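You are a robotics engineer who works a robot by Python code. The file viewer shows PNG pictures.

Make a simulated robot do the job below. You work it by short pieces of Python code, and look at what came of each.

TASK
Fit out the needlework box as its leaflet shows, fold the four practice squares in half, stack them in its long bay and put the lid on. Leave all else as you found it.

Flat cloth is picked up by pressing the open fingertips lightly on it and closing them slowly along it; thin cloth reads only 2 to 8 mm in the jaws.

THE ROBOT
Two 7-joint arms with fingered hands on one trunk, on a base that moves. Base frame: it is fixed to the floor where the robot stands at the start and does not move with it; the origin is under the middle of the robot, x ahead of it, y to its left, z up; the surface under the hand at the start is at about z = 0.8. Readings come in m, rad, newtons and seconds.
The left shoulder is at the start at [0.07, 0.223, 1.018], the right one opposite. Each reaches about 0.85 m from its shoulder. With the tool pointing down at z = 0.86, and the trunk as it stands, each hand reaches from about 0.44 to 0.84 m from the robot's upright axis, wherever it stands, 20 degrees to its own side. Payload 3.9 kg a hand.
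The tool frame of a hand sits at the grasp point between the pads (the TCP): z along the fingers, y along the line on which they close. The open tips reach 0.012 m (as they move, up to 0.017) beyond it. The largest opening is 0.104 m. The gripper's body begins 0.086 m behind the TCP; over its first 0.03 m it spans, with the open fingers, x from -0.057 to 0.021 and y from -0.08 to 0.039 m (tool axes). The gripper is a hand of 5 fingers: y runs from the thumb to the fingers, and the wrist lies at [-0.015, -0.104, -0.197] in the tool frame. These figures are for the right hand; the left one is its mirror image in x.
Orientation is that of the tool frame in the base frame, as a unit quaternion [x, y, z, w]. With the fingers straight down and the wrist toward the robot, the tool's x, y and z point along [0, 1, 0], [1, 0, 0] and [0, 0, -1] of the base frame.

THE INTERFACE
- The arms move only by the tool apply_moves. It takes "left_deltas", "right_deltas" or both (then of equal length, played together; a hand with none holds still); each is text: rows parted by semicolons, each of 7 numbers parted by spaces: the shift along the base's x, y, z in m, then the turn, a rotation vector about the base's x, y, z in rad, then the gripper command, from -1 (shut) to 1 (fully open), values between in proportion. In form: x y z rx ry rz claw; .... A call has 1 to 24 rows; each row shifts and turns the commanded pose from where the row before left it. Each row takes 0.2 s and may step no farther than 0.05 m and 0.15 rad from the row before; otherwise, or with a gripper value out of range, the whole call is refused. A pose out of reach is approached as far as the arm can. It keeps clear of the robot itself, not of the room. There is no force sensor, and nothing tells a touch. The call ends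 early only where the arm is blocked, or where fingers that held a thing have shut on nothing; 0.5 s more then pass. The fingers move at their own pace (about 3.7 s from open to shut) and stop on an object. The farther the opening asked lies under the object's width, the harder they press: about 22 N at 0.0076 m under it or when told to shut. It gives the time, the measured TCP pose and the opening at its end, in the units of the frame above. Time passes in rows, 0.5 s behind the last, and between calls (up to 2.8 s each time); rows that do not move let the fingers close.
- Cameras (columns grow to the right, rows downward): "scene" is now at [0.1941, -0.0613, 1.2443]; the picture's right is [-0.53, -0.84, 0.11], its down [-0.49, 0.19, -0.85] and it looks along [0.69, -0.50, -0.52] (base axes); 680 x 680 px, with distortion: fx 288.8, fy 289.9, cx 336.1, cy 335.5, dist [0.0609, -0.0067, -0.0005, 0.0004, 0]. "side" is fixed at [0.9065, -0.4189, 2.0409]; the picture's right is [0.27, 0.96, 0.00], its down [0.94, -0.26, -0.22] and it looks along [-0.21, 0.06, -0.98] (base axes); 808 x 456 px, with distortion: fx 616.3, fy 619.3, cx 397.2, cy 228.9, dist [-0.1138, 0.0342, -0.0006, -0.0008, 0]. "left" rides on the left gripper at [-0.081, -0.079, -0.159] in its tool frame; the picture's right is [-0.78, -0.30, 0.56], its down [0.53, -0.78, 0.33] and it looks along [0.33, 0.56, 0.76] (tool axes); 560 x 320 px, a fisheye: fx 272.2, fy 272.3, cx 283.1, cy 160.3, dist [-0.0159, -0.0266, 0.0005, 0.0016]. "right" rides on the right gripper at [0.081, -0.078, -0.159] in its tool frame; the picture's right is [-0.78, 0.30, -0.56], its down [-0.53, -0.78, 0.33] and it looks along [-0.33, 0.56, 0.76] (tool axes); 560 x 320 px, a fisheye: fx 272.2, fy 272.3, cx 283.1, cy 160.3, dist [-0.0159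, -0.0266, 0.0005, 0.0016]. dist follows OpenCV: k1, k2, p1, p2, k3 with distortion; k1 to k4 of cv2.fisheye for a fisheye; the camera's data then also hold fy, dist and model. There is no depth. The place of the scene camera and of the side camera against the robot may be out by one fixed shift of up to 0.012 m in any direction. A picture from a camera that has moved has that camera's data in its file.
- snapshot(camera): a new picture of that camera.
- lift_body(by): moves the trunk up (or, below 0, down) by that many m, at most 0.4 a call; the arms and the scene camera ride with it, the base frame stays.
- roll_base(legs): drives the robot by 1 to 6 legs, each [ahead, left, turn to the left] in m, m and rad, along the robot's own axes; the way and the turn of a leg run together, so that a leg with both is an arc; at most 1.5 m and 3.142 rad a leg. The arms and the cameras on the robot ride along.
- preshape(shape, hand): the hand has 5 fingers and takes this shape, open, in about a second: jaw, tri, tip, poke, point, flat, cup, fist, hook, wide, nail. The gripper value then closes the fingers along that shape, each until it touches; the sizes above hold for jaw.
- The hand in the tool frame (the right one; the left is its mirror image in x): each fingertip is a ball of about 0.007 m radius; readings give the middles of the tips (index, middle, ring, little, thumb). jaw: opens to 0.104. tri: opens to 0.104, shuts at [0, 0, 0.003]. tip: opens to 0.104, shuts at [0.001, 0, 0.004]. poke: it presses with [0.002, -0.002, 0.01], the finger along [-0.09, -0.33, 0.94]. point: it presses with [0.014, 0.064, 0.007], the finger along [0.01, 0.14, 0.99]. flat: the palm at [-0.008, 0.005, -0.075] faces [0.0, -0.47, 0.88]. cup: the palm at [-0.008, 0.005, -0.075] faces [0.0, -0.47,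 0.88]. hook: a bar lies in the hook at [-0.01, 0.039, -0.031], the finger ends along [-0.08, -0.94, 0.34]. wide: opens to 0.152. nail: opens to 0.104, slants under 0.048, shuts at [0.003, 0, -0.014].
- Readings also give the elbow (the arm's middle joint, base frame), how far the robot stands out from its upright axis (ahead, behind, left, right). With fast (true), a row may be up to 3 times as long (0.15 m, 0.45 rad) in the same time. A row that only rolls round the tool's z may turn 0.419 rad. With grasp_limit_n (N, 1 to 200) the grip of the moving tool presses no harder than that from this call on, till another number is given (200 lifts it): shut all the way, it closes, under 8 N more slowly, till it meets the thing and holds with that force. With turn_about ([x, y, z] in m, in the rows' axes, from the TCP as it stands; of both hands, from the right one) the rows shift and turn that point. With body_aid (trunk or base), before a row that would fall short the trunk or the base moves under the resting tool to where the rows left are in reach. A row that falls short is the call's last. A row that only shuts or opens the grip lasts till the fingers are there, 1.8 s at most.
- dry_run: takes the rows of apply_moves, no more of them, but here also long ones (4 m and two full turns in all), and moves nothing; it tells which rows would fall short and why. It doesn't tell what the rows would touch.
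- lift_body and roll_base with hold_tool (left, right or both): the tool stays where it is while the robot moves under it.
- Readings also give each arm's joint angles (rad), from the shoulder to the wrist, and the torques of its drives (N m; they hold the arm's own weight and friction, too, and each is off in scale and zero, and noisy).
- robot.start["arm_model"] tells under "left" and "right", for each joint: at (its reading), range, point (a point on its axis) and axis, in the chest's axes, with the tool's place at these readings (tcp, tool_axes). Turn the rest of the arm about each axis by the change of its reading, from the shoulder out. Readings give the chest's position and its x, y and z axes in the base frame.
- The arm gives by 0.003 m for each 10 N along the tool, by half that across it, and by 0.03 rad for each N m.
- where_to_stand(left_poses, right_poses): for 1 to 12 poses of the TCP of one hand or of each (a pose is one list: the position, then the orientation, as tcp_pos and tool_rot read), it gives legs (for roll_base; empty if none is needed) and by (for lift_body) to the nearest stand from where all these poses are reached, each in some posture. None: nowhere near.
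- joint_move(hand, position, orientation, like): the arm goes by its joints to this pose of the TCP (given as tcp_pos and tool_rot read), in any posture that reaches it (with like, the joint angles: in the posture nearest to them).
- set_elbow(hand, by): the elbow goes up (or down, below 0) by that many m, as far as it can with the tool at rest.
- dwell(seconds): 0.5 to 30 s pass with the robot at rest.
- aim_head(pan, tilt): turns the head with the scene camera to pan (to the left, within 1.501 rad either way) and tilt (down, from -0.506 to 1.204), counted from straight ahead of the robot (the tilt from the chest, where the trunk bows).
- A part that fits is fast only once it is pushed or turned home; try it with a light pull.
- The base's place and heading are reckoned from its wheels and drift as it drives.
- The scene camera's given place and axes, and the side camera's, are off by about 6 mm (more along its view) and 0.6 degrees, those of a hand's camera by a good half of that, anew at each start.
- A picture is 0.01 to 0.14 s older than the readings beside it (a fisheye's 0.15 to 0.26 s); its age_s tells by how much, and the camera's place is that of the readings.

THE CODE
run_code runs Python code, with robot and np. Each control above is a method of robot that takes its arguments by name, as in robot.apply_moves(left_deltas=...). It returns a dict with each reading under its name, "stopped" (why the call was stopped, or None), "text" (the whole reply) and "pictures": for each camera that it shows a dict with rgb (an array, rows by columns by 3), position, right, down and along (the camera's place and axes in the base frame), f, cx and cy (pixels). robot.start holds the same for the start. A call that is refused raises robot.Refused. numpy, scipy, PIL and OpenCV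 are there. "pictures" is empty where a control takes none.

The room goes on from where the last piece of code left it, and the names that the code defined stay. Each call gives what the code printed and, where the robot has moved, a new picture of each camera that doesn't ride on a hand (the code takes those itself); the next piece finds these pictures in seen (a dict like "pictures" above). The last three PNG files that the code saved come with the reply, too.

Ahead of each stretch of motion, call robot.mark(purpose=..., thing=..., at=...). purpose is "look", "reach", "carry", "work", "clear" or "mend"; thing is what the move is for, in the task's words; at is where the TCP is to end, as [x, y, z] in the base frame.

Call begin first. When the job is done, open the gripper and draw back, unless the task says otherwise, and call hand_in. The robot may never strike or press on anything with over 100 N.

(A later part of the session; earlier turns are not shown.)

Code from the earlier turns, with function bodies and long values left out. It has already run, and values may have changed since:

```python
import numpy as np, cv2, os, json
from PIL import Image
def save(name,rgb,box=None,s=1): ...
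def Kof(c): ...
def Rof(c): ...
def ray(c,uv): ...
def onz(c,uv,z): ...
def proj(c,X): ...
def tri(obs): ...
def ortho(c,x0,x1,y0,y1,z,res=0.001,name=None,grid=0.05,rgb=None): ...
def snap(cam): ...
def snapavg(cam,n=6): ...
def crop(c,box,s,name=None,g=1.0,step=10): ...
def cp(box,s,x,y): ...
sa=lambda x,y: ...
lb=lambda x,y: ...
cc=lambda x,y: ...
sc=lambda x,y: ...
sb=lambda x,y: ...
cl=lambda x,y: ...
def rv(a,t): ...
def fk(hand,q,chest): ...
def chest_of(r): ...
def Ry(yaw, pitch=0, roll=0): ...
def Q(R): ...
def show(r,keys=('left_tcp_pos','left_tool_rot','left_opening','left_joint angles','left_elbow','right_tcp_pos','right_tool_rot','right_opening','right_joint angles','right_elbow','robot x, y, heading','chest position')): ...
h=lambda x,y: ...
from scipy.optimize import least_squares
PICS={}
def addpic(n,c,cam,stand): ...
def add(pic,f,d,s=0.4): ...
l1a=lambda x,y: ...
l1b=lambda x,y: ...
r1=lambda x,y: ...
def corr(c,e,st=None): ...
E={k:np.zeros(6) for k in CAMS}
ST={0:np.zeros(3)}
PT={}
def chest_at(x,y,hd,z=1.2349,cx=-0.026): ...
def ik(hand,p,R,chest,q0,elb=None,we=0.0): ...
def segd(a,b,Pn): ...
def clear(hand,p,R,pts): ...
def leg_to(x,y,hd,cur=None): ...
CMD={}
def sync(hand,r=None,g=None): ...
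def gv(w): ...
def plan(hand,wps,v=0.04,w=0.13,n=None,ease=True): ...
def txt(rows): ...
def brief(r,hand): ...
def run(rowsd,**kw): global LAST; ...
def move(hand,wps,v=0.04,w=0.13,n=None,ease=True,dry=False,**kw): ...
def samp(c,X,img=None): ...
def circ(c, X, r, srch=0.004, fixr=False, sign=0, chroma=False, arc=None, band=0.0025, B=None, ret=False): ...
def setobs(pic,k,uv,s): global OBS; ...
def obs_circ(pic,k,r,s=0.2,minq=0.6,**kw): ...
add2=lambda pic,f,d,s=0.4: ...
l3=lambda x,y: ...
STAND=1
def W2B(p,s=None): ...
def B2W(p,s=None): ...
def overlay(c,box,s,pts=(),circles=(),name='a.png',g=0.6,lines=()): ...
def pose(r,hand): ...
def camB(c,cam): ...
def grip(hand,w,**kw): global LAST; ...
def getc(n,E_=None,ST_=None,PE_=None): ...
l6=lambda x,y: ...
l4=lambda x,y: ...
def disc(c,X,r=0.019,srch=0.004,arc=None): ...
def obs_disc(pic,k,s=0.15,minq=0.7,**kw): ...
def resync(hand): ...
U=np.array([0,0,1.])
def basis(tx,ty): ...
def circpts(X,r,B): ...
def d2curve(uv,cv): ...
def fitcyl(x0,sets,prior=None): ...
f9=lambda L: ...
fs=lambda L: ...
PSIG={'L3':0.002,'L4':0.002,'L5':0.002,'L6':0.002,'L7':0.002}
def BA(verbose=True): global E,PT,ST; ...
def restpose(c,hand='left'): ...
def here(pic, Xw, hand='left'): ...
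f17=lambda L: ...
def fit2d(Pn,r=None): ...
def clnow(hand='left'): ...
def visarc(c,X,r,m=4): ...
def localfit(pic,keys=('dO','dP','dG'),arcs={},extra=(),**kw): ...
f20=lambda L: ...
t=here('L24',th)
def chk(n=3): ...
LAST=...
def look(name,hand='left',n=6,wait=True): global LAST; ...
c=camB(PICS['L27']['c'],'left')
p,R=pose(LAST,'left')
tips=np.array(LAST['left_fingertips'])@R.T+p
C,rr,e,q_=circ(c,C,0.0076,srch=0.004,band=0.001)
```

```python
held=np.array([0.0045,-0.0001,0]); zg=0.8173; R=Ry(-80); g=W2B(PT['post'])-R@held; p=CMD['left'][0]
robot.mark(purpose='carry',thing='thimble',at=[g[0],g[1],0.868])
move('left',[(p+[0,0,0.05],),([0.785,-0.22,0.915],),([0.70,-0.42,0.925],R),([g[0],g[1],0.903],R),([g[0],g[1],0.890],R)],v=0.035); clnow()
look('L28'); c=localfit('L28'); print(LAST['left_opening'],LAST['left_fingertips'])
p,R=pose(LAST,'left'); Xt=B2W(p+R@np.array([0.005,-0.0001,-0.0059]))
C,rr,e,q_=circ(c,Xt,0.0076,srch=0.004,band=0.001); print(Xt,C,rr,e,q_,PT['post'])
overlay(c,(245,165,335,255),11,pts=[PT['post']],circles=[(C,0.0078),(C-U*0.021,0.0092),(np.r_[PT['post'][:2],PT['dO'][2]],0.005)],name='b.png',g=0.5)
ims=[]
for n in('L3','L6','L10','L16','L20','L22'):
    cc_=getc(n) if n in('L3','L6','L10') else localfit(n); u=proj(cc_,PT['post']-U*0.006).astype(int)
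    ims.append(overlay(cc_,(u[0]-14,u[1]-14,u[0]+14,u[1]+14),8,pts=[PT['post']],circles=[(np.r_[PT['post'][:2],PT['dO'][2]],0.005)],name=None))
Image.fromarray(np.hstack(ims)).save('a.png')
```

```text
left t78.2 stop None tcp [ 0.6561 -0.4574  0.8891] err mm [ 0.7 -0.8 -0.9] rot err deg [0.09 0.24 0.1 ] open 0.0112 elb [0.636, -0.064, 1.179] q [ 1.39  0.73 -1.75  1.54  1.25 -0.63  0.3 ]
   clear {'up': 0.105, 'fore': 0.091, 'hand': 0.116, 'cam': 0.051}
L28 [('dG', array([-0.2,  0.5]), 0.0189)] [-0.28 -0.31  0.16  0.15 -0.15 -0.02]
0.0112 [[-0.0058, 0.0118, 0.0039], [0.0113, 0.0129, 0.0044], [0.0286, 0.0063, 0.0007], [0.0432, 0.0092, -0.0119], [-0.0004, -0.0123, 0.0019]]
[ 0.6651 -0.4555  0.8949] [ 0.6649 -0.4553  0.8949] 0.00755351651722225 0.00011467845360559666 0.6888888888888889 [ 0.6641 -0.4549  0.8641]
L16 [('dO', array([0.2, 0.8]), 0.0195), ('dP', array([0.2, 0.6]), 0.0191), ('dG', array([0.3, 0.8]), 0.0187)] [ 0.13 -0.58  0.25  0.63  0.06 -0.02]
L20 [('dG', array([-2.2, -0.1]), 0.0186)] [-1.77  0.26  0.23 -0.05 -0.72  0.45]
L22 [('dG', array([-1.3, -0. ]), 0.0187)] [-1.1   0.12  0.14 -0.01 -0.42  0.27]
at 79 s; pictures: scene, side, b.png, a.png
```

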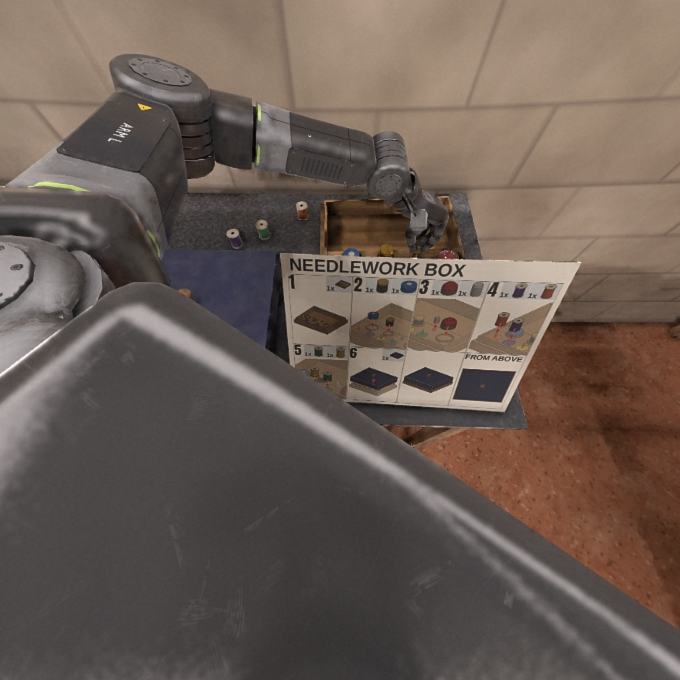

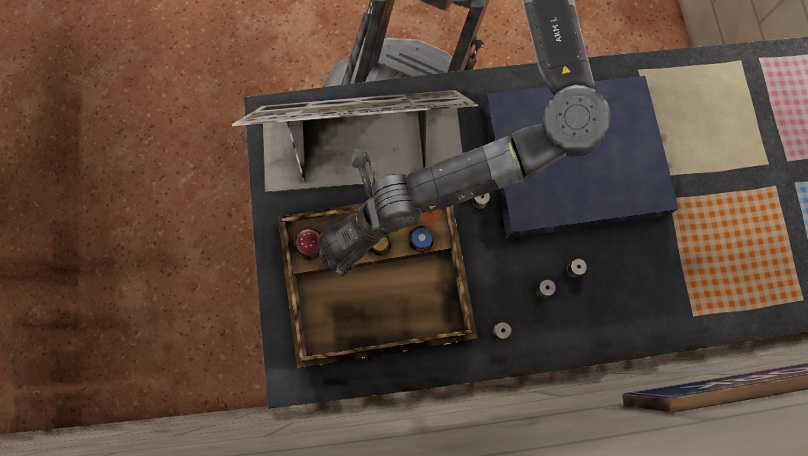

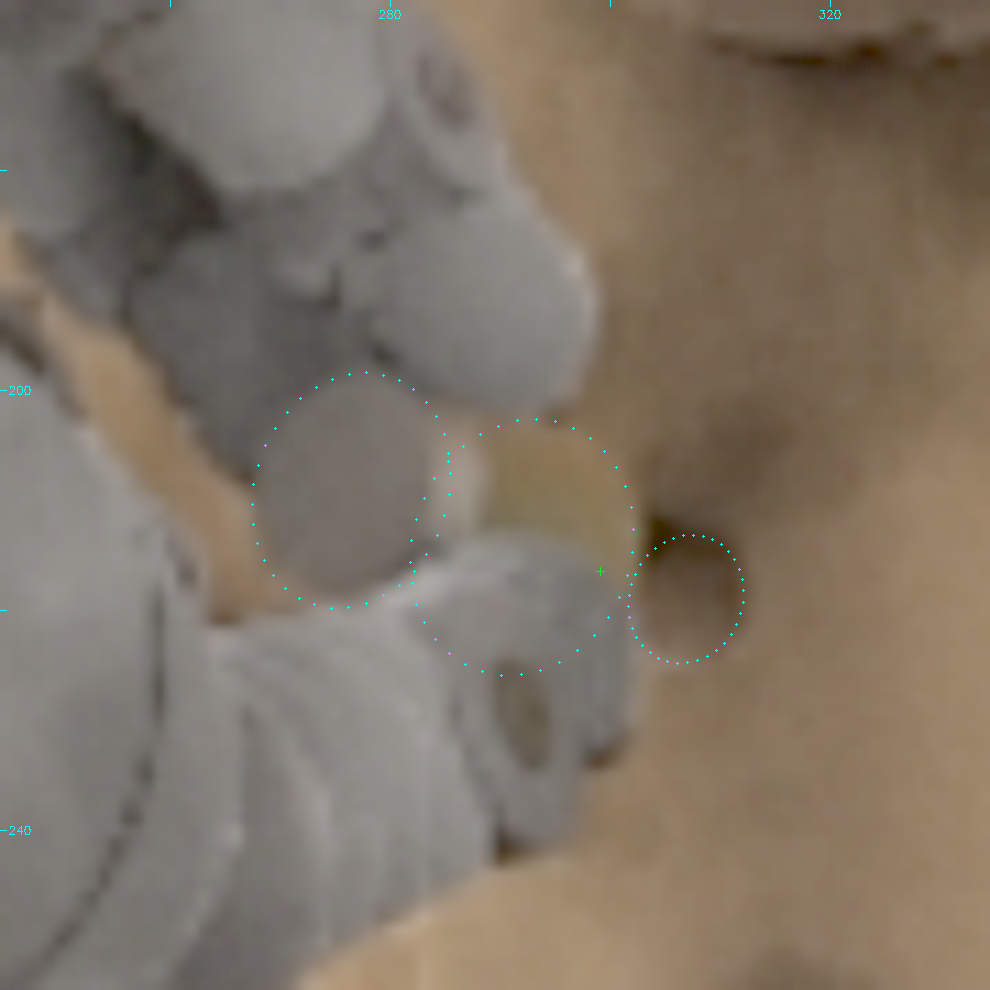

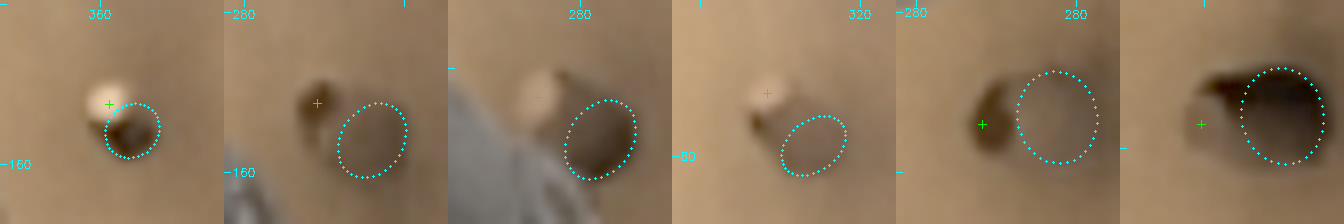

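```python
cm=CMD['left'][0]+np.array([-0.0003,0.0004,0])
move('left',[([cm[0],cm[1],0.8685],)],v=0.004); print(LAST['left_joint torques'])
look('L29'); c=localfit('L29'); print(LAST['left_opening'],LAST['left_tcp_pos'])
po=np.r_[PT['post'][:2],PT['dO'][2]]
overlay(c,(245,165,335,255),11,circles=[(po+U*0.021,0.0078),(po,0.0092)],name='b.png',g=0.5);
```

```text
left t80.6 stop None tcp [ 0.6561 -0.4568  0.868 ] err mm [ 1.  -0.6 -0.5] rot err deg [0.09 0.24 0.1 ] open 0.0112 elb [0.634, -0.0671, 1.168] q [ 1.35  0.72 -1.75  1.51  1.23 -0.6   0.29]
[16.54, 1.76, 7.72, 1.39, -0.17, 0.86, 0.03]
L29 [('dG', array([-0.2,  0.6]), 0.019)] [-0.24 -0.41  0.15  0.18 -0.11 -0.03]
0.0112 [0.6559, -0.4567, 0.8679]
at 81 s; pictures: scene, side, b.png
```

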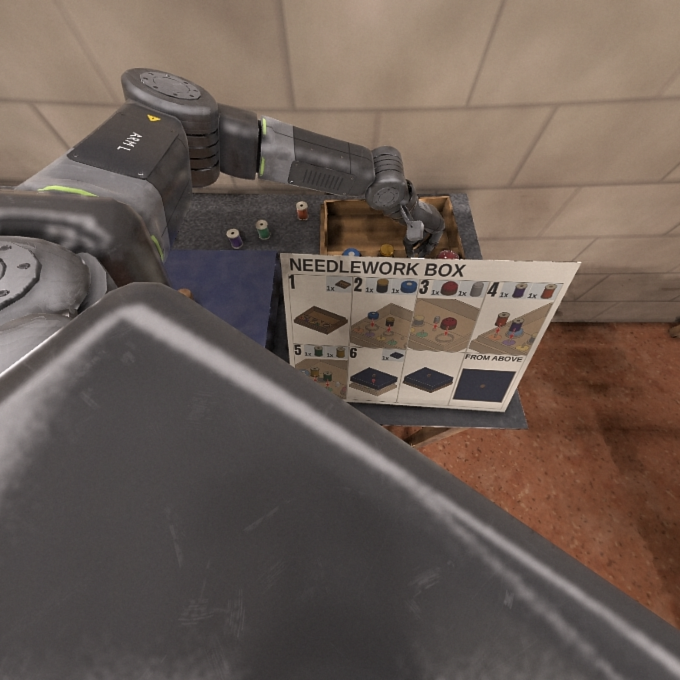

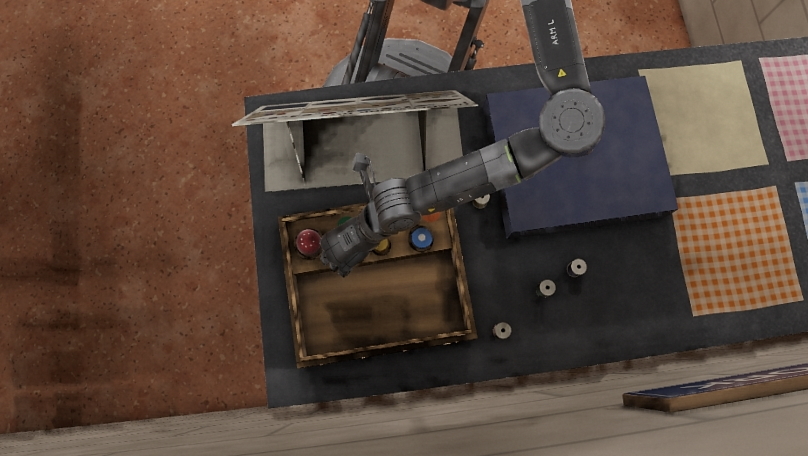

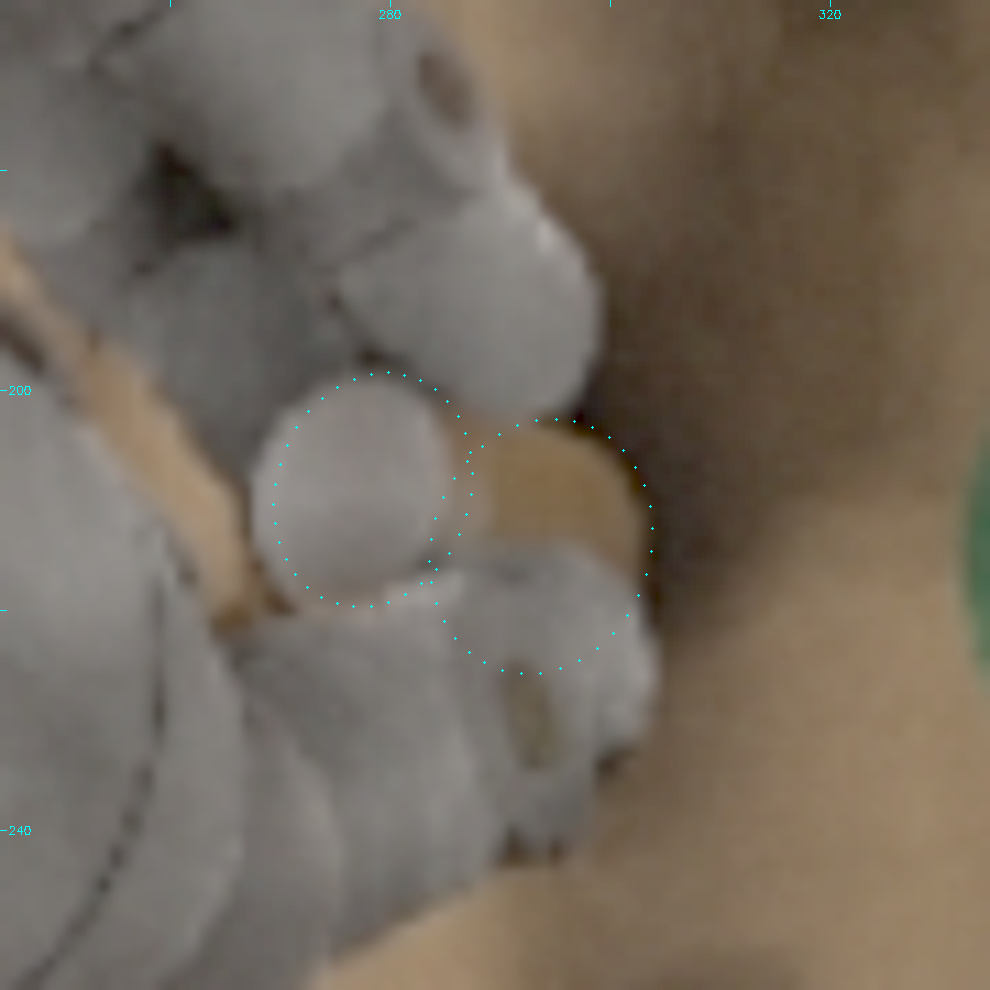

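```python
cm=CMD['left'][0].copy()
robot.mark(purpose='clear',thing='thimble',at=[cm[0],cm[1],0.91])
move('left',[(cm-[0,0,0.0013],),(None,None,gv(0.03))],n=1,ease=False) if False else None
LAST=robot.apply_moves(left_deltas='0 0 -0.0013 0 0 0 %.4f; 0 0 0 0 0 0 %.4f'%(CMD['left'][2],gv(0.03)),grasp_limit_n=12); CMD['left'][0]=cm-[0,0,0.0013]; CMD['left'][2]=gv(0.03); brief(LAST,'left')
def hover_spool(k,yaw,via,name,zh=0.872):
    t=W2B(PT[k]); R=Ry(yaw); g=t-R@np.array([0.0015,0,0])
    robot.mark(purpose='reach',thing=dict(org='orange',pur='purple',grn='green',yel='yellow')[k]+' spool',at=[g[0],g[1],0.8315])
    wps=via+[([g[0],g[1],zh+0.02],R,gv(0.044)),([g[0],g[1],zh],R,gv(0.044))]
    rows,_=plan('left',wps); d=robot.dry_run(left_deltas=txt(rows[:24]))['text'].split('\n')[0]
    if not d.startswith('every'): print(d); return False
    move('left',wps); look(name); c=getc(name)
    C,rr,e,q_=circ(c,PT[k],0.0157,srch=0.005,sign=-1); print(k,'d',np.round((C-PT[k])*1000,1),round(rr,4),e,q_)
    overlay(c,(220,60,520,320),4,circles=[(C,0.0157),(C-U*0.038,0.0157)],name='a.png',g=0.6)
    return here(name,C)
t=hover_spool('org',-50,[(cm+[0,0,0.045],None,gv(0.034)),([0.76,-0.36,0.93],Ry(-68),gv(0.044))],'L30')
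S3=snapavg('side',6); addpic('S3',S3,'side',0)
overlay(getc('S3'),(290,195,450,275),8,circles=[(po+U*0.021,0.0078)],name='c.png');
```

```text
left t82.7 stop None tcp [ 0.6558 -0.4566  0.8668] err mm [ 0.7 -0.4 -0.4] rot err deg [0.09 0.24 0.1 ] open 0.0304 elb [0.633, -0.067, 1.168] q [ 1.34  0.72 -1.75  1.51  1.22 -0.59  0.29]
left t86.4 stop None tcp [ 0.8902 -0.2046  0.8717] err mm [ 0.4 -0.1 -0.3] rot err deg [ 0.    0.   -0.27] open 0.044 elb [0.618, 0.062, 1.182] q [ 1.28  1.12 -1.67  1.14  1.75 -0.54 -0.22]
org d [-0.9 -0.6  0. ] 0.0156 9.969734439026646e-05 0.9888888888888889
at 87 s; pictures: scene, side, a.png, c.png
```

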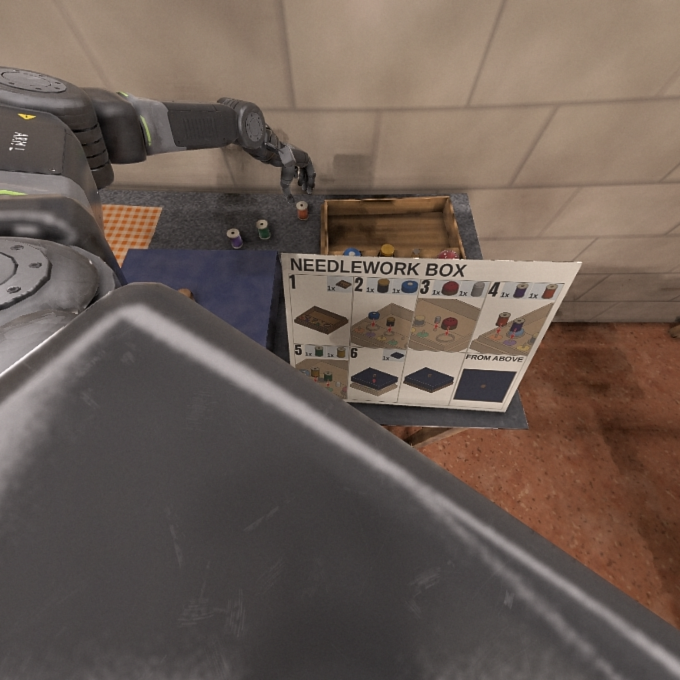

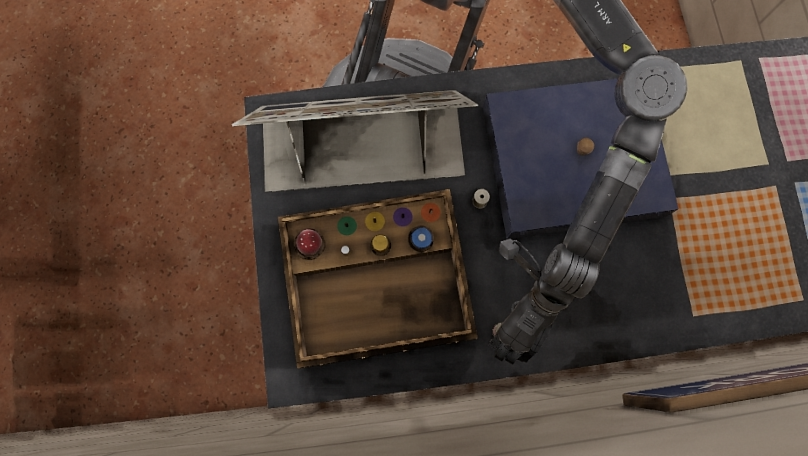

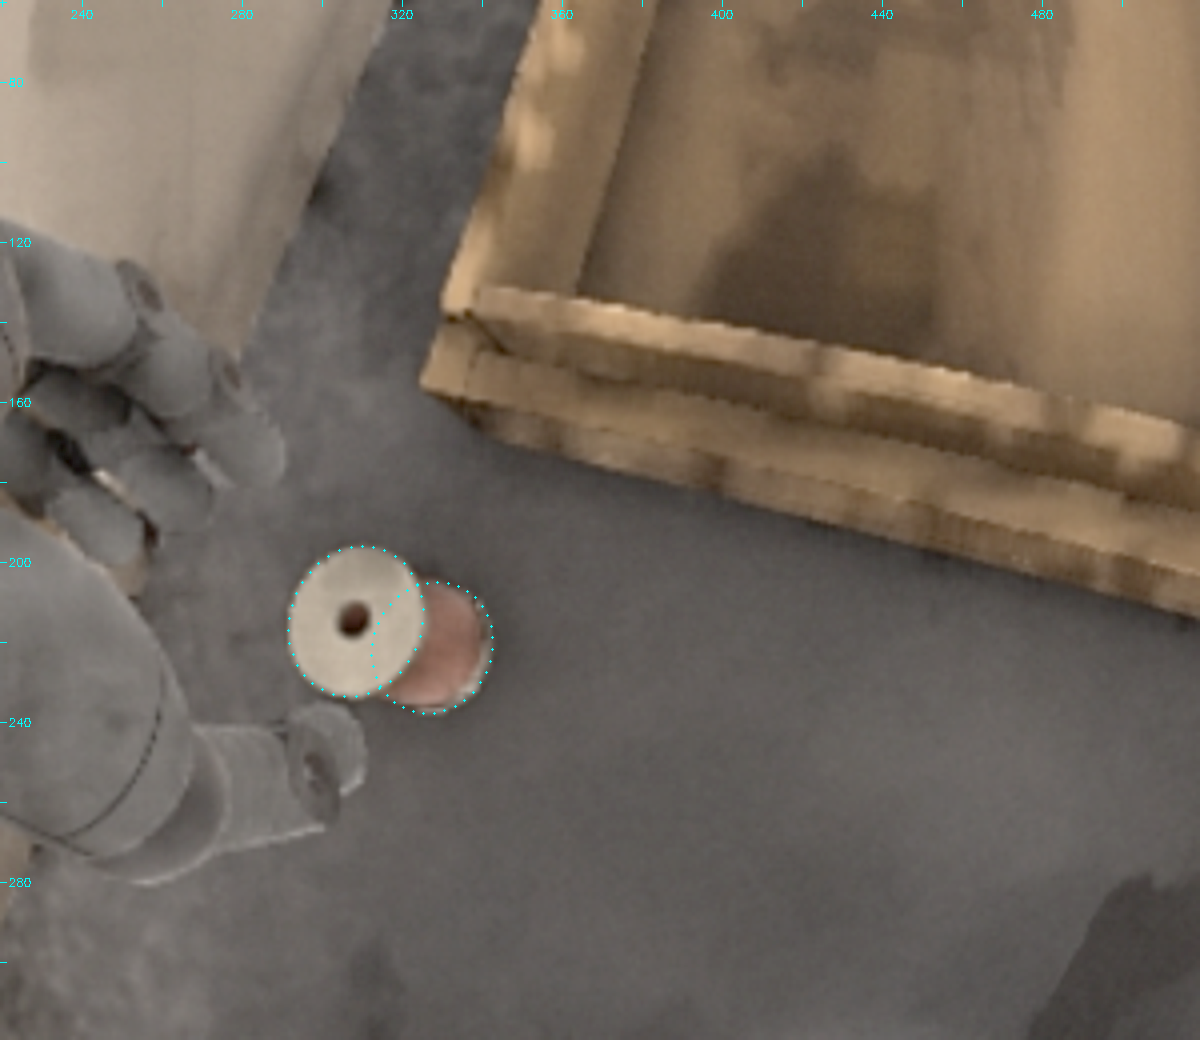

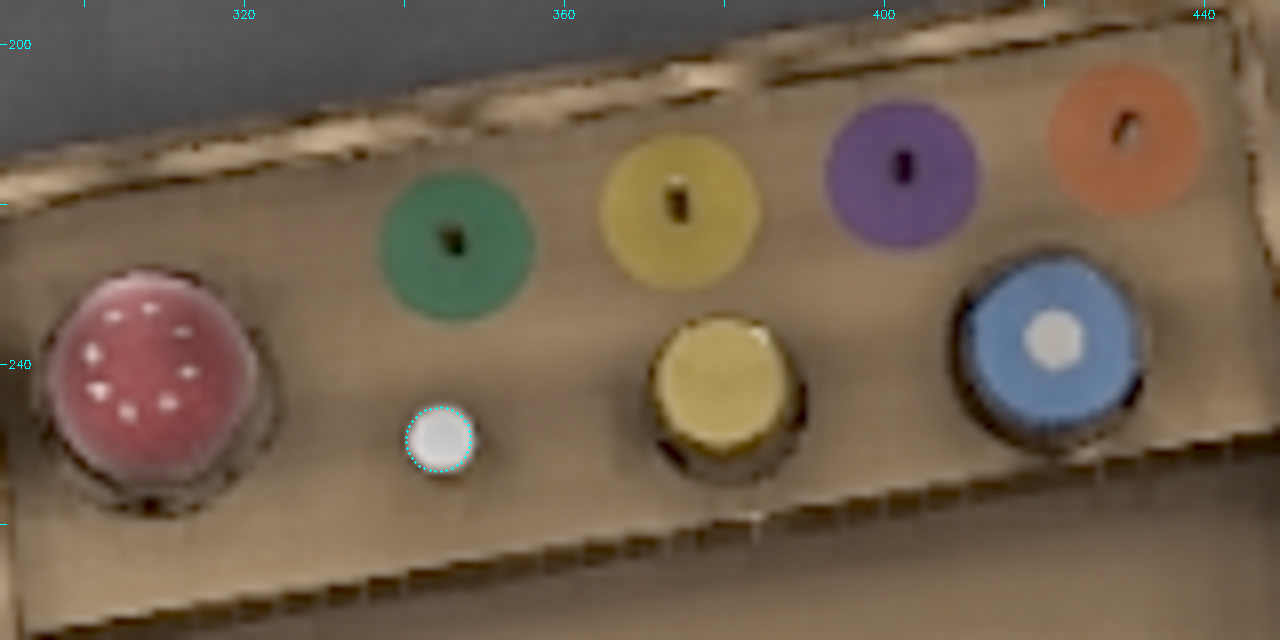

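```python
def spoolfit(c,X0,r=0.0157):
    # top flange, then the foot's near edge; gives top centre, foot centre
    C,rr,e,q_=circ(c,X0,r,srch=0.005,sign=-1,band=0.0015)
    H,rh,eh,qh=circ(c,C,0.0039,srch=0.0012,sign=1,band=0.001)
    return C,rr,q_,H,rh,qh
def grab_spool(t,name):
    p,R=pose(LAST,'left'); err=p-CMD['left'][0]; R=CMD['left'][1]
    g=t-R@np.array([0.0012,0.0,0]); g[2]=t[2]-0.0095; g[:2]-=err[:2]
    move('left',[(g+[0,0,0.022],R),(g,R)],v=0.012)
    grip('left',0.019,grasp_limit_n=10)
    look(name); c=camB(PICS[name]['c'],'left'); p,R=pose(LAST,'left'); print(LAST['left_opening'],LAST['left_fingertips'])
    tips=np.array(LAST['left_fingertips'])@R.T+p
    C,rr,q_,H,rh,qh=spoolfit(c,t); print(C,rr,q_,H,rh,qh,'in tool',R.T@(H-p))
    overlay(c,(235,160,335,255),11,circles=[(H,0.0157),(H,0.0039),(H-U*0.038,0.0157)],name='b.png',g=0.55)
    return R.T@(H-p),p[2]
held,zg=grab_spool(t,'L31')
```

```text
left t88.3 stop None tcp [ 0.8894 -0.2053  0.8289] err mm [ 0.7 -0.4 -0.6] rot err deg [-0.04  0.11  0.24] open 0.044 elb [0.618, 0.048, 1.16] q [ 1.17  1.06 -1.64  1.05  1.81 -0.47 -0.29]
left t89.5 stop None tcp [ 0.8893 -0.205   0.8289] err mm [ 0.6 -0.1 -0.6] rot err deg [-0.04  0.11  0.24] open 0.0264 elb [0.618, 0.049, 1.16] q [ 1.17  1.06 -1.64  1.05  1.8  -0.47 -0.29]
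   tips [[-0.0061, 0.0201, 0.0049], [0.0113, 0.0209, 0.0027], [0.0276, 0.0166, -0.0002], [0.0425, 0.0176, -0.0121], [0.0007, -0.0176, 0.0021]]
0.0244 [[-0.007, 0.019, 0.0037], [0.011, 0.0195, 0.0041], [0.0279, 0.0158, 0.0], [0.0421, 0.0158, -0.0116], [0.0006, -0.0165, 0.0023]]
[ 0.8931 -0.203   0.839 ] 0.015322424367263303 0.7 [ 0.8934 -0.203   0.839 ] 0.0038472920966709863 0.9666666666666667 in tool [ 0.0045  0.0011 -0.0101]
at 90 s; pictures: scene, side, b.png
```

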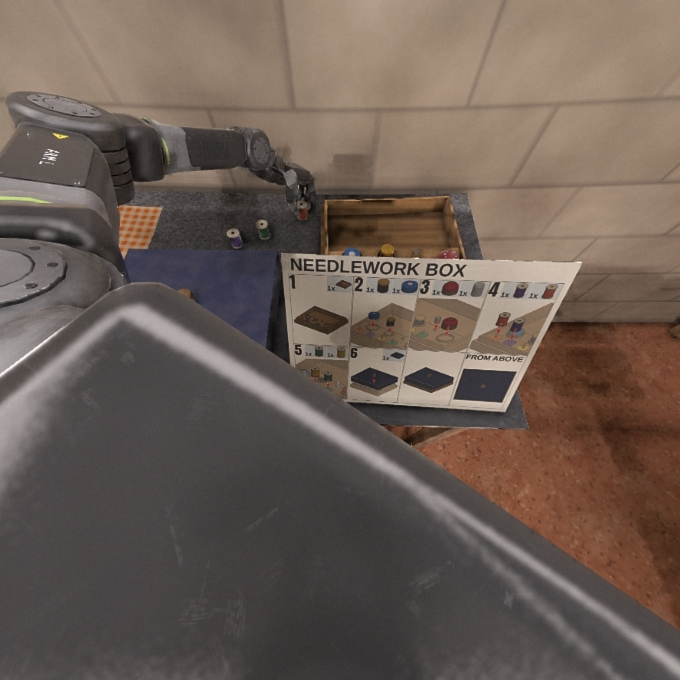

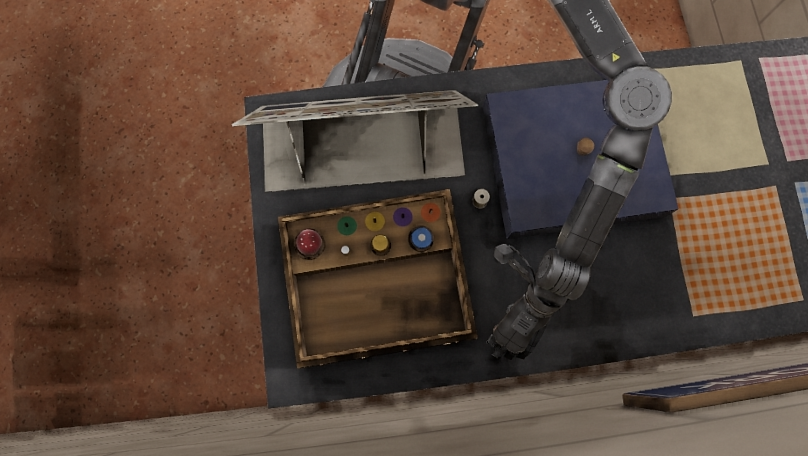

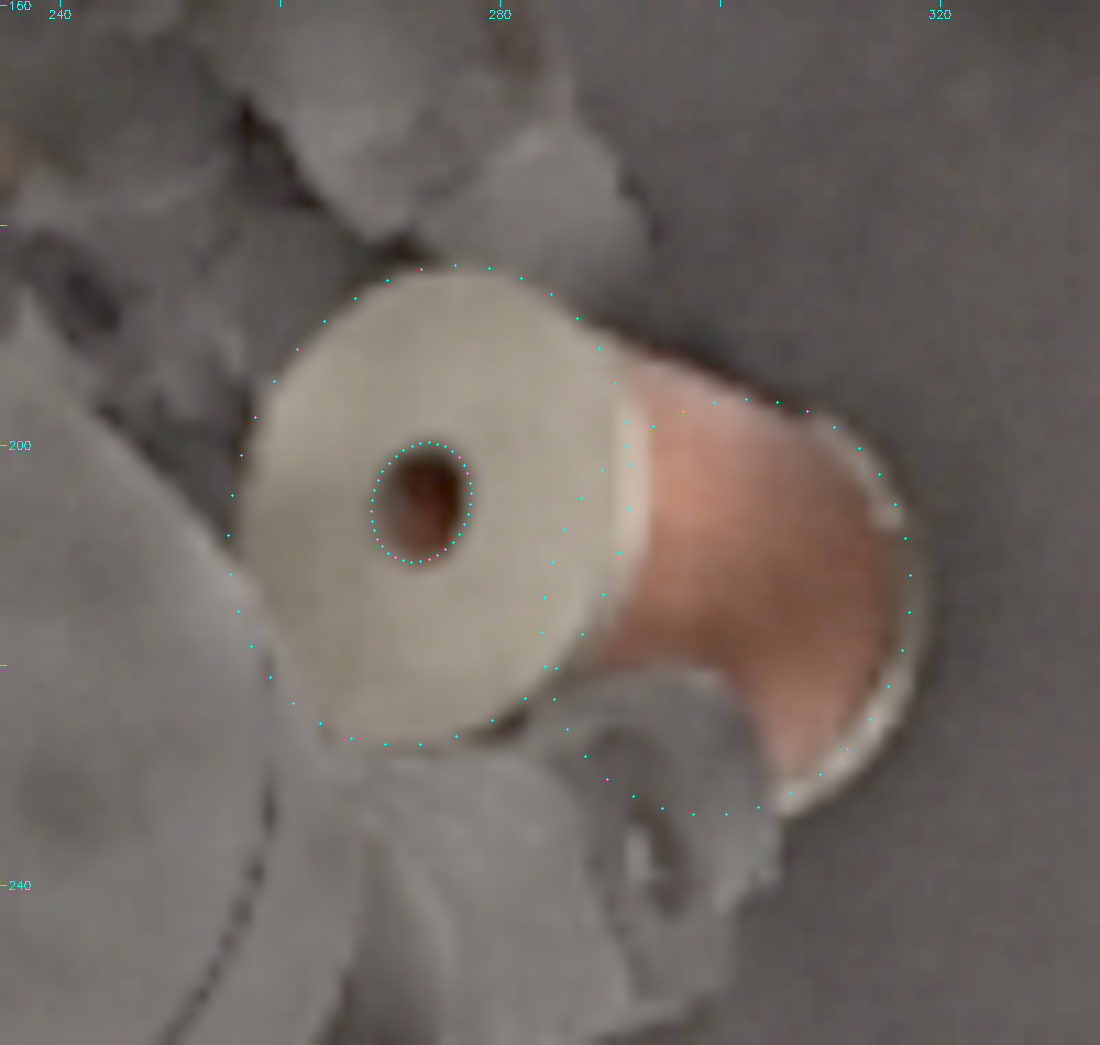

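```python
def measure_spool(name,dk,keys=('dO','dP','dG'),extra=()):
    look(name); c=localfit(name,keys=keys); p,R=pose(LAST,'left'); Xt=B2W(p+R@held)
    C,rr,q_,H,rh,qh=spoolfit(c,Xt)
    v=np.array(c['position'])-H; a0=np.degrees(np.arctan2(v[1],v[0]))
    Fo,rf,ef,qf=circ(c,H-U*0.0375,0.0157,srch=0.004,fixr=True,sign=-1,arc=[(a0-15,a0+85)] if False else [(a0-55,a0+75)],band=0.001)
    d=PT[dk]; print('open',LAST['left_opening'],'top',H,round(rr,4),qh,'foot',Fo,ef,qf,'\n tilt mm',np.round((H-Fo)[:2]*1000,1),'foot need mm',np.round((d-Fo)[:2]*1000,1))
    overlay(c,(235,160,355,265),10,pts=[d+U*0.023],circles=[(H,0.0157),(Fo,0.0157),(d,0.019)],name='b.png',g=0.55)
    return H,Fo
def carry_spool(k,dk,yaw,via,name,keys=('dO','dP','dG')):
    R=Ry(yaw); g=W2B(PT[dk])-R@(held-np.array([0.001,0,0])); g[:2]-=[0.0006,-0.0006]; zf=zg+0.0497
    robot.mark(purpose='carry',thing=dict(org='orange',pur='purple',grn='green',yel='yellow')[k]+' spool',at=[g[0],g[1],zf])
    wps=via+[([g[0],g[1],zf+0.048],R),([g[0],g[1],zf+0.031],R)]
    rows,_=plan('left',wps,v=0.035); d=robot.dry_run(left_deltas=txt(rows[:24]))['text'].split('\n')[0]
    if not d.startswith('every'): print(d); return None,None
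    move('left',wps,v=0.035); clnow()
    return measure_spool(name,dk,keys)
p=CMD['left'][0]
H,Fo=carry_spool('org','dO',-112,[(p+[0,0,0.05],),([0.84,-0.22,0.93],Ry(-65)),([0.69,-0.265,0.94],Ry(-105))],'L32',keys=('dP','dG'))
```

```text
left t93.1 stop None tcp [ 0.6271 -0.2705  0.9087] err mm [ 0.4 -0.5 -0.9] rot err deg [ 0.16  0.2  -0.15] open 0.0236 elb [0.603, 0.099, 1.193] q [ 1.25  1.24 -1.59  1.85  1.86 -0.79 -0.85]
   clear {'up': 0.189, 'fore': 0.105, 'hand': 0.102, 'cam': 0.034}
L32 [] [0. 0. 0. 0. 0. 0.]
open 0.0236 top [ 0.6333 -0.2712  0.9193] 0.0162 0.8444444444444444 foot [ 0.634  -0.2741  0.8818] 0.00015023694495622242 0.9090909090909091 
 tilt mm [-0.8  2.9] foot need mm [-1.   1.8]
at 94 s; pictures: scene, side, b.png
```

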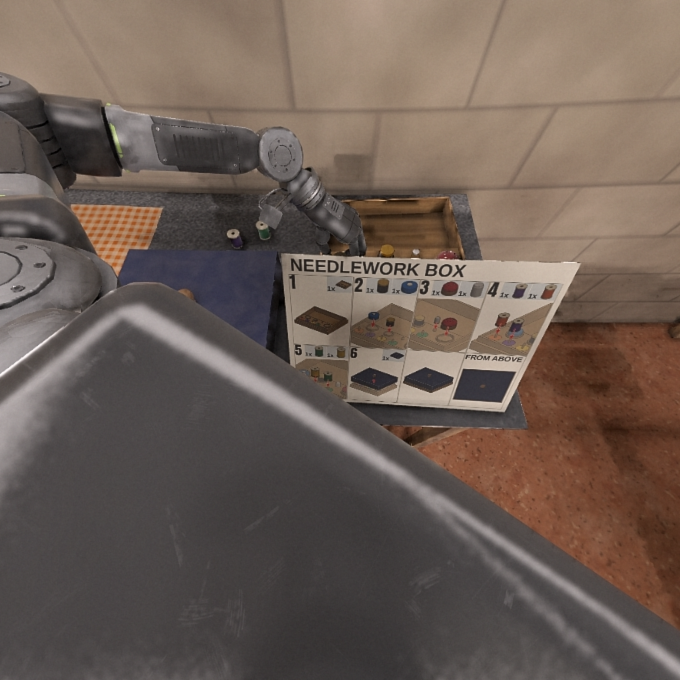

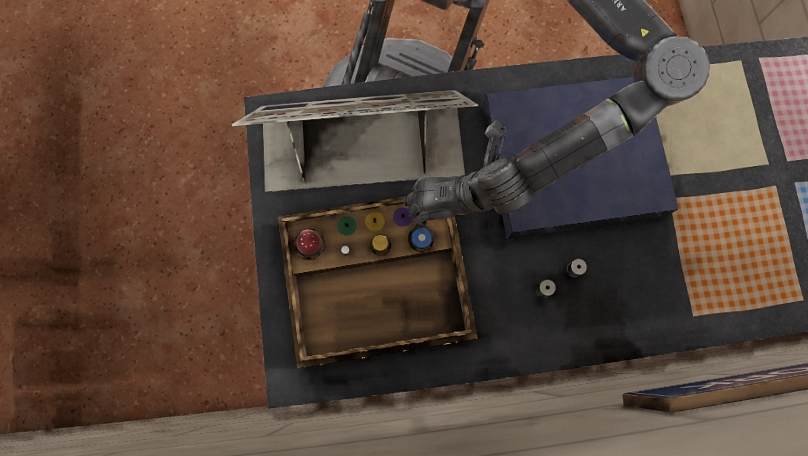

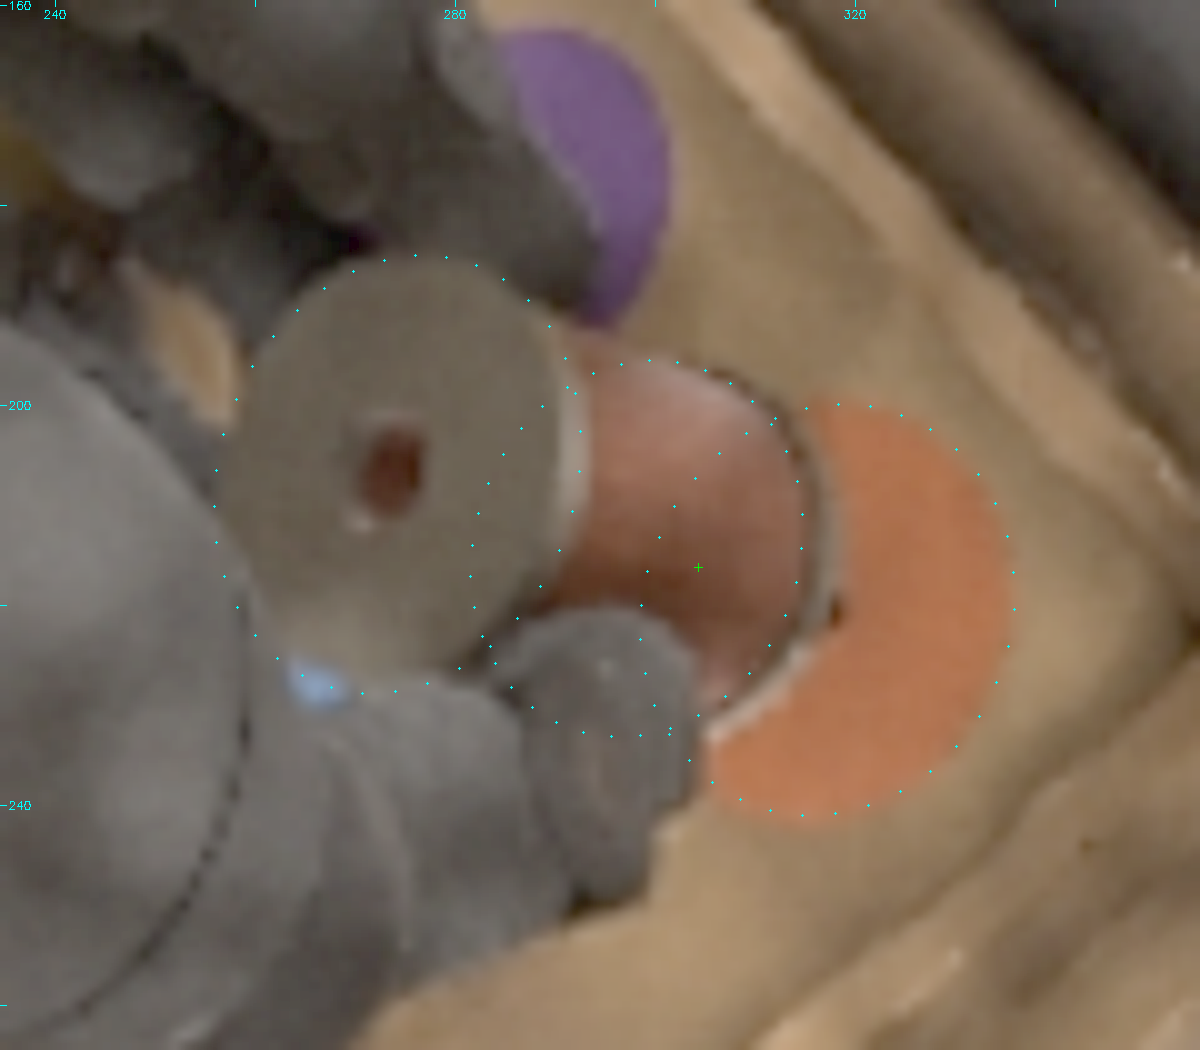

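```python
def footfit(name,ptsl,H,dk,arcs=None,box=(235,160),s=10):
    c=localfit(name,keys=(dk,),arcs={dk:arcs}) if arcs else getc(name)
    C,rr,q_,H,rh,qh=spoolfit(c,H)
    e_=np.array([cp(box,s,*p) for p in ptsl]); Pn=onz(c,e_,H[2]-0.0375)
    sl=least_squares(lambda x:np.hypot(*(Pn[:,:2]-x).T)-0.0157,H[:2],x_scale=0.001); Fo=np.r_[sl.x,H[2]-0.0375]
    print('top',H,C,'foot',Fo,np.abs(sl.fun).max(),'tilt mm',np.round((H-Fo)[:2]*1000,1),'foot need mm',np.round((PT[dk]-Fo)[:2]*1000,1)); return H,Fo
H,Fo=footfit('L32',[(820,425),(838,470),(843,520),(840,570),(828,615),(803,660),(775,695),(740,725),(712,742)],H,'dO',[(60,230)])
c=getc('L30'); C=circ(c,PT['org'],0.0157,srch=0.005,sign=-1)[0]
overlay(c,(285,185,355,245),15,circles=[(C,0.0157),(C-U*0.0375,0.0157),(C-U*0.0355,0.0138)],name='b.png',g=0.55);
```

```text
L32 [('dO', array([ 1. , -0.6]), 0.0197)] [ 0.86 -0.29 -0.04  0.15  0.47 -0.12]
top [ 0.6323 -0.2705  0.9193] [ 0.6326 -0.2703  0.9193] foot [ 0.6309 -0.2703  0.8818] 0.0005480063904683488 tilt mm [ 1.4 -0.3] foot need mm [ 2.1 -2. ]
at 94 s; pictures: b.png
```

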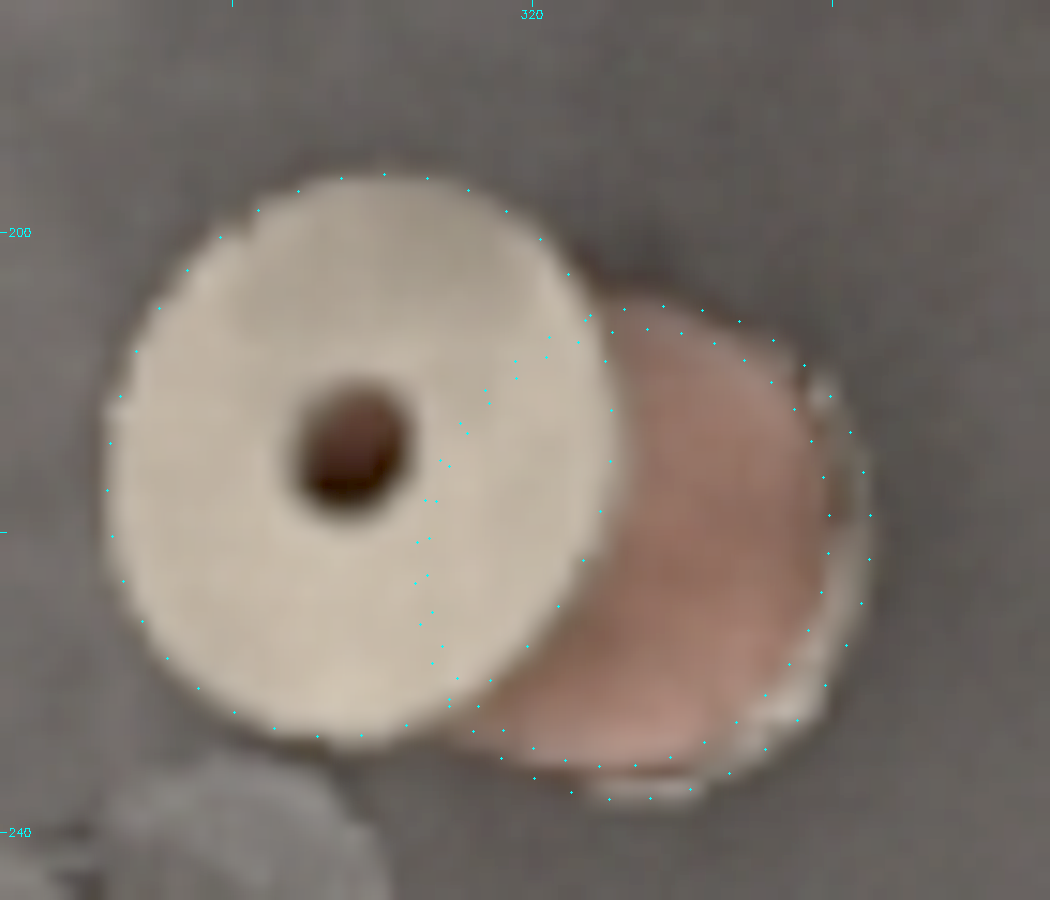

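```python
def insert_spool(need,name,dk):
    cm=CMD['left'][0]+np.r_[need,0]; zf=zg+0.0497
    move('left',[([cm[0],cm[1],cm[2]-0.002],),([cm[0],cm[1],zf+0.014],)],v=0.004)
    p,R=pose(LAST,'left')
    if p[2]-CMD['left'][0][2]>0.0007: print('RESISTS'); 
    else: move('left',[([cm[0],cm[1],zf+0.0005],)],v=0.005)
    print(LAST['left_joint torques'])
    look(name); c=getc(name); d=PT[dk]; print(LAST['left_opening'],LAST['left_tcp_pos'])
    overlay(c,(235,160,355,265),10,circles=[(d+U*0.0375,0.0157),(d,0.0157),(d,0.019)],name='b.png',g=0.55)
insert_spool([0.0014,-0.0017],'L33','dO')
```

```text
left t95.0 stop None tcp [ 0.6288 -0.2723  0.8923] err mm [ 0.7 -0.6 -0.3] rot err deg [ 0.13  0.09 -0.01] open 0.0236 elb [0.606, 0.093, 1.19] q [ 1.27  1.22 -1.65  1.82  1.88 -0.74 -0.88]
left t96.1 stop None tcp [ 0.6282 -0.2721  0.8789] err mm [ 0.1 -0.4 -0.2] rot err deg [0.16 0.2  0.1 ] open 0.0236 elb [0.607, 0.09, 1.185] q [ 1.24  1.21 -1.66  1.8   1.88 -0.72 -0.9 ]
[11.25, 4.02, 7.34, 1.7, 0.31, 0.57, -0.01]
0.0236 [0.6281, -0.2721, 0.8789]
at 97 s; pictures: scene, side, b.png
```

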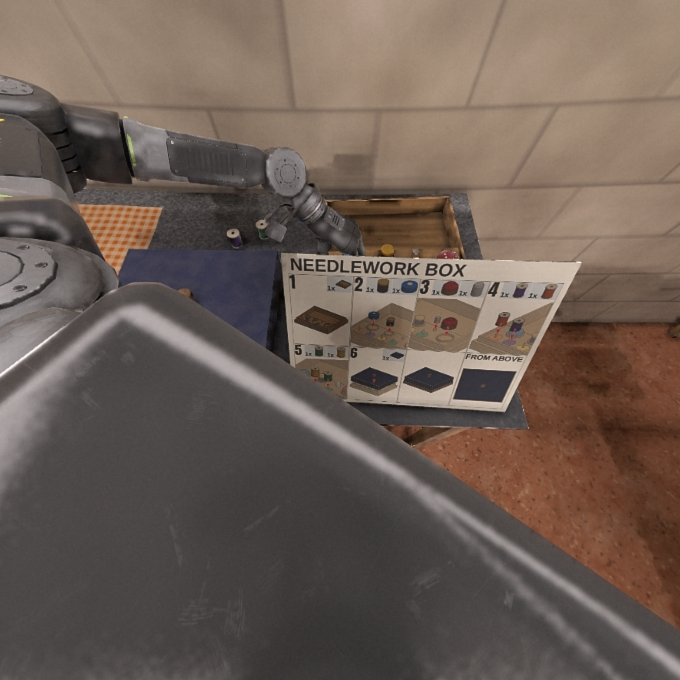

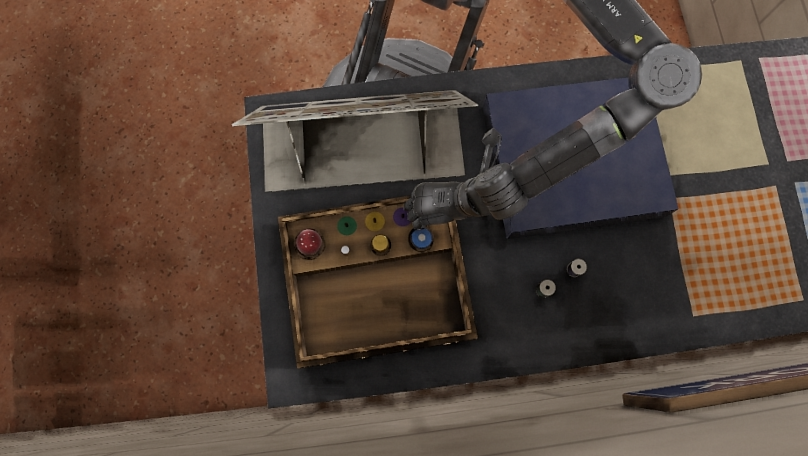

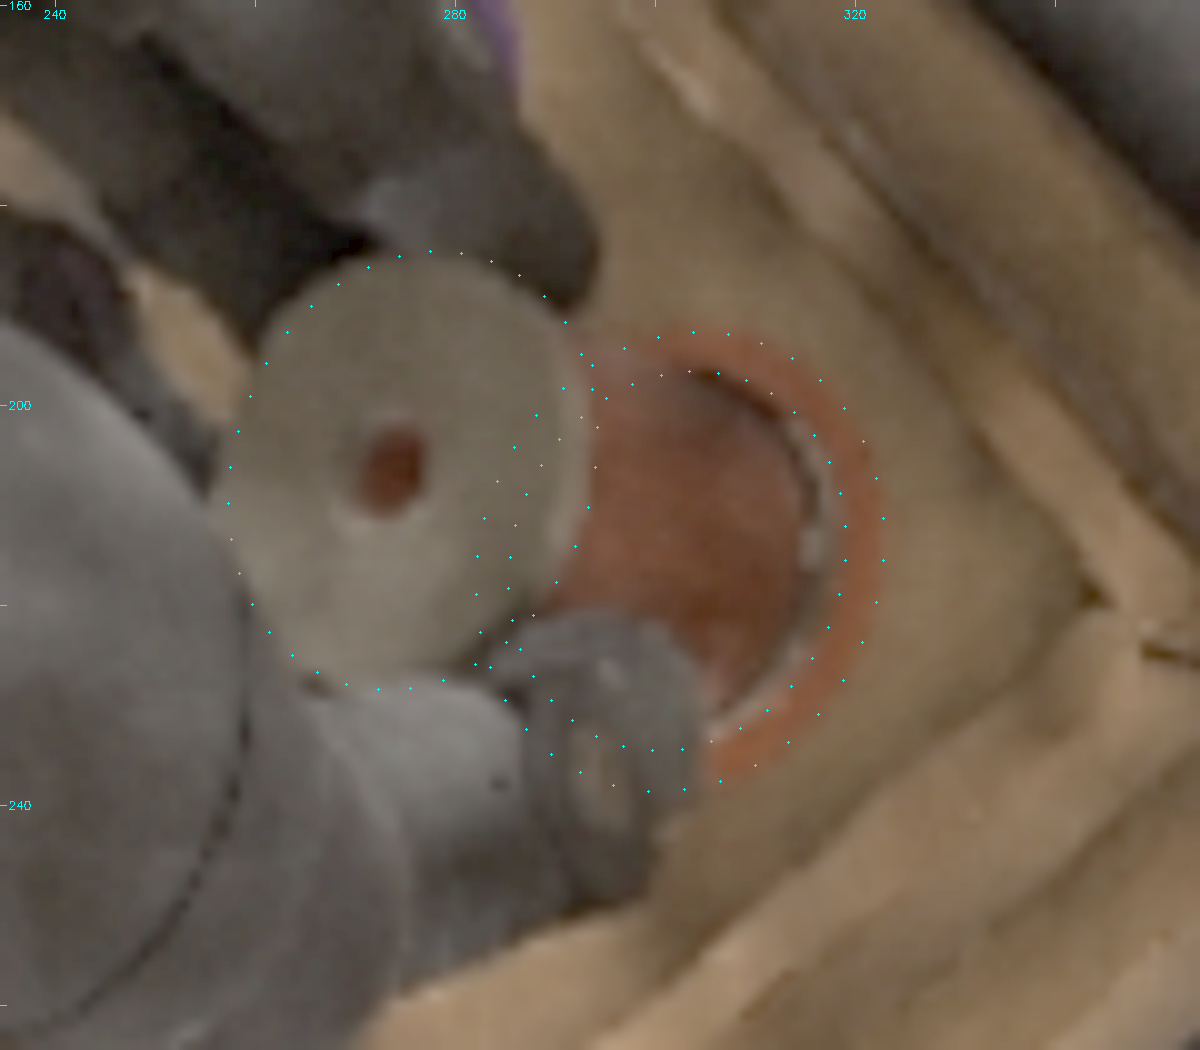

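```python
def release(thing,w=0.038,dz=0.001):
    global LAST
    cm=CMD['left'][0].copy(); robot.mark(purpose='clear',thing=thing,at=[cm[0],cm[1],cm[2]+0.045])
    LAST=robot.apply_moves(left_deltas='0 0 %.4f 0 0 0 %.4f; 0 0 0 0 0 0 %.4f'%(-dz,CMD['left'][2],gv(w))); CMD['left'][0]=cm-[0,0,dz]; CMD['left'][2]=gv(w); brief(LAST,'left'); return cm
cm=release('orange spool',0.04)
t=hover_spool('pur',-42,[(cm+[0,0,0.045],None,gv(0.042)),([0.73,-0.19,0.94],Ry(-75),gv(0.044))],'L34')
```

```text
left t98.1 stop None tcp [ 0.6287 -0.2723  0.878 ] err mm [ 0.6 -0.6 -0.1] rot err deg [ 0.13  0.09 -0.01] open 0.0388 elb [0.607, 0.09, 1.185] q [ 1.24  1.21 -1.66  1.79  1.88 -0.72 -0.9 ]
left t102.0 stop None tcp [ 0.8152 -0.0198  0.8717] err mm [ 1.1  0.5 -0.3] rot err deg [-0.2   0.16  0.16] open 0.0432 elb [0.532, 0.196, 1.23] q [ 1.09  1.63 -1.66  1.55  1.79 -0.36 -0.23]
pur d [-0.9 -0.6  0. ] 0.0159 0.0002542562922200793 0.8777777777777778
at 103 s; pictures: scene, side, a.png
```

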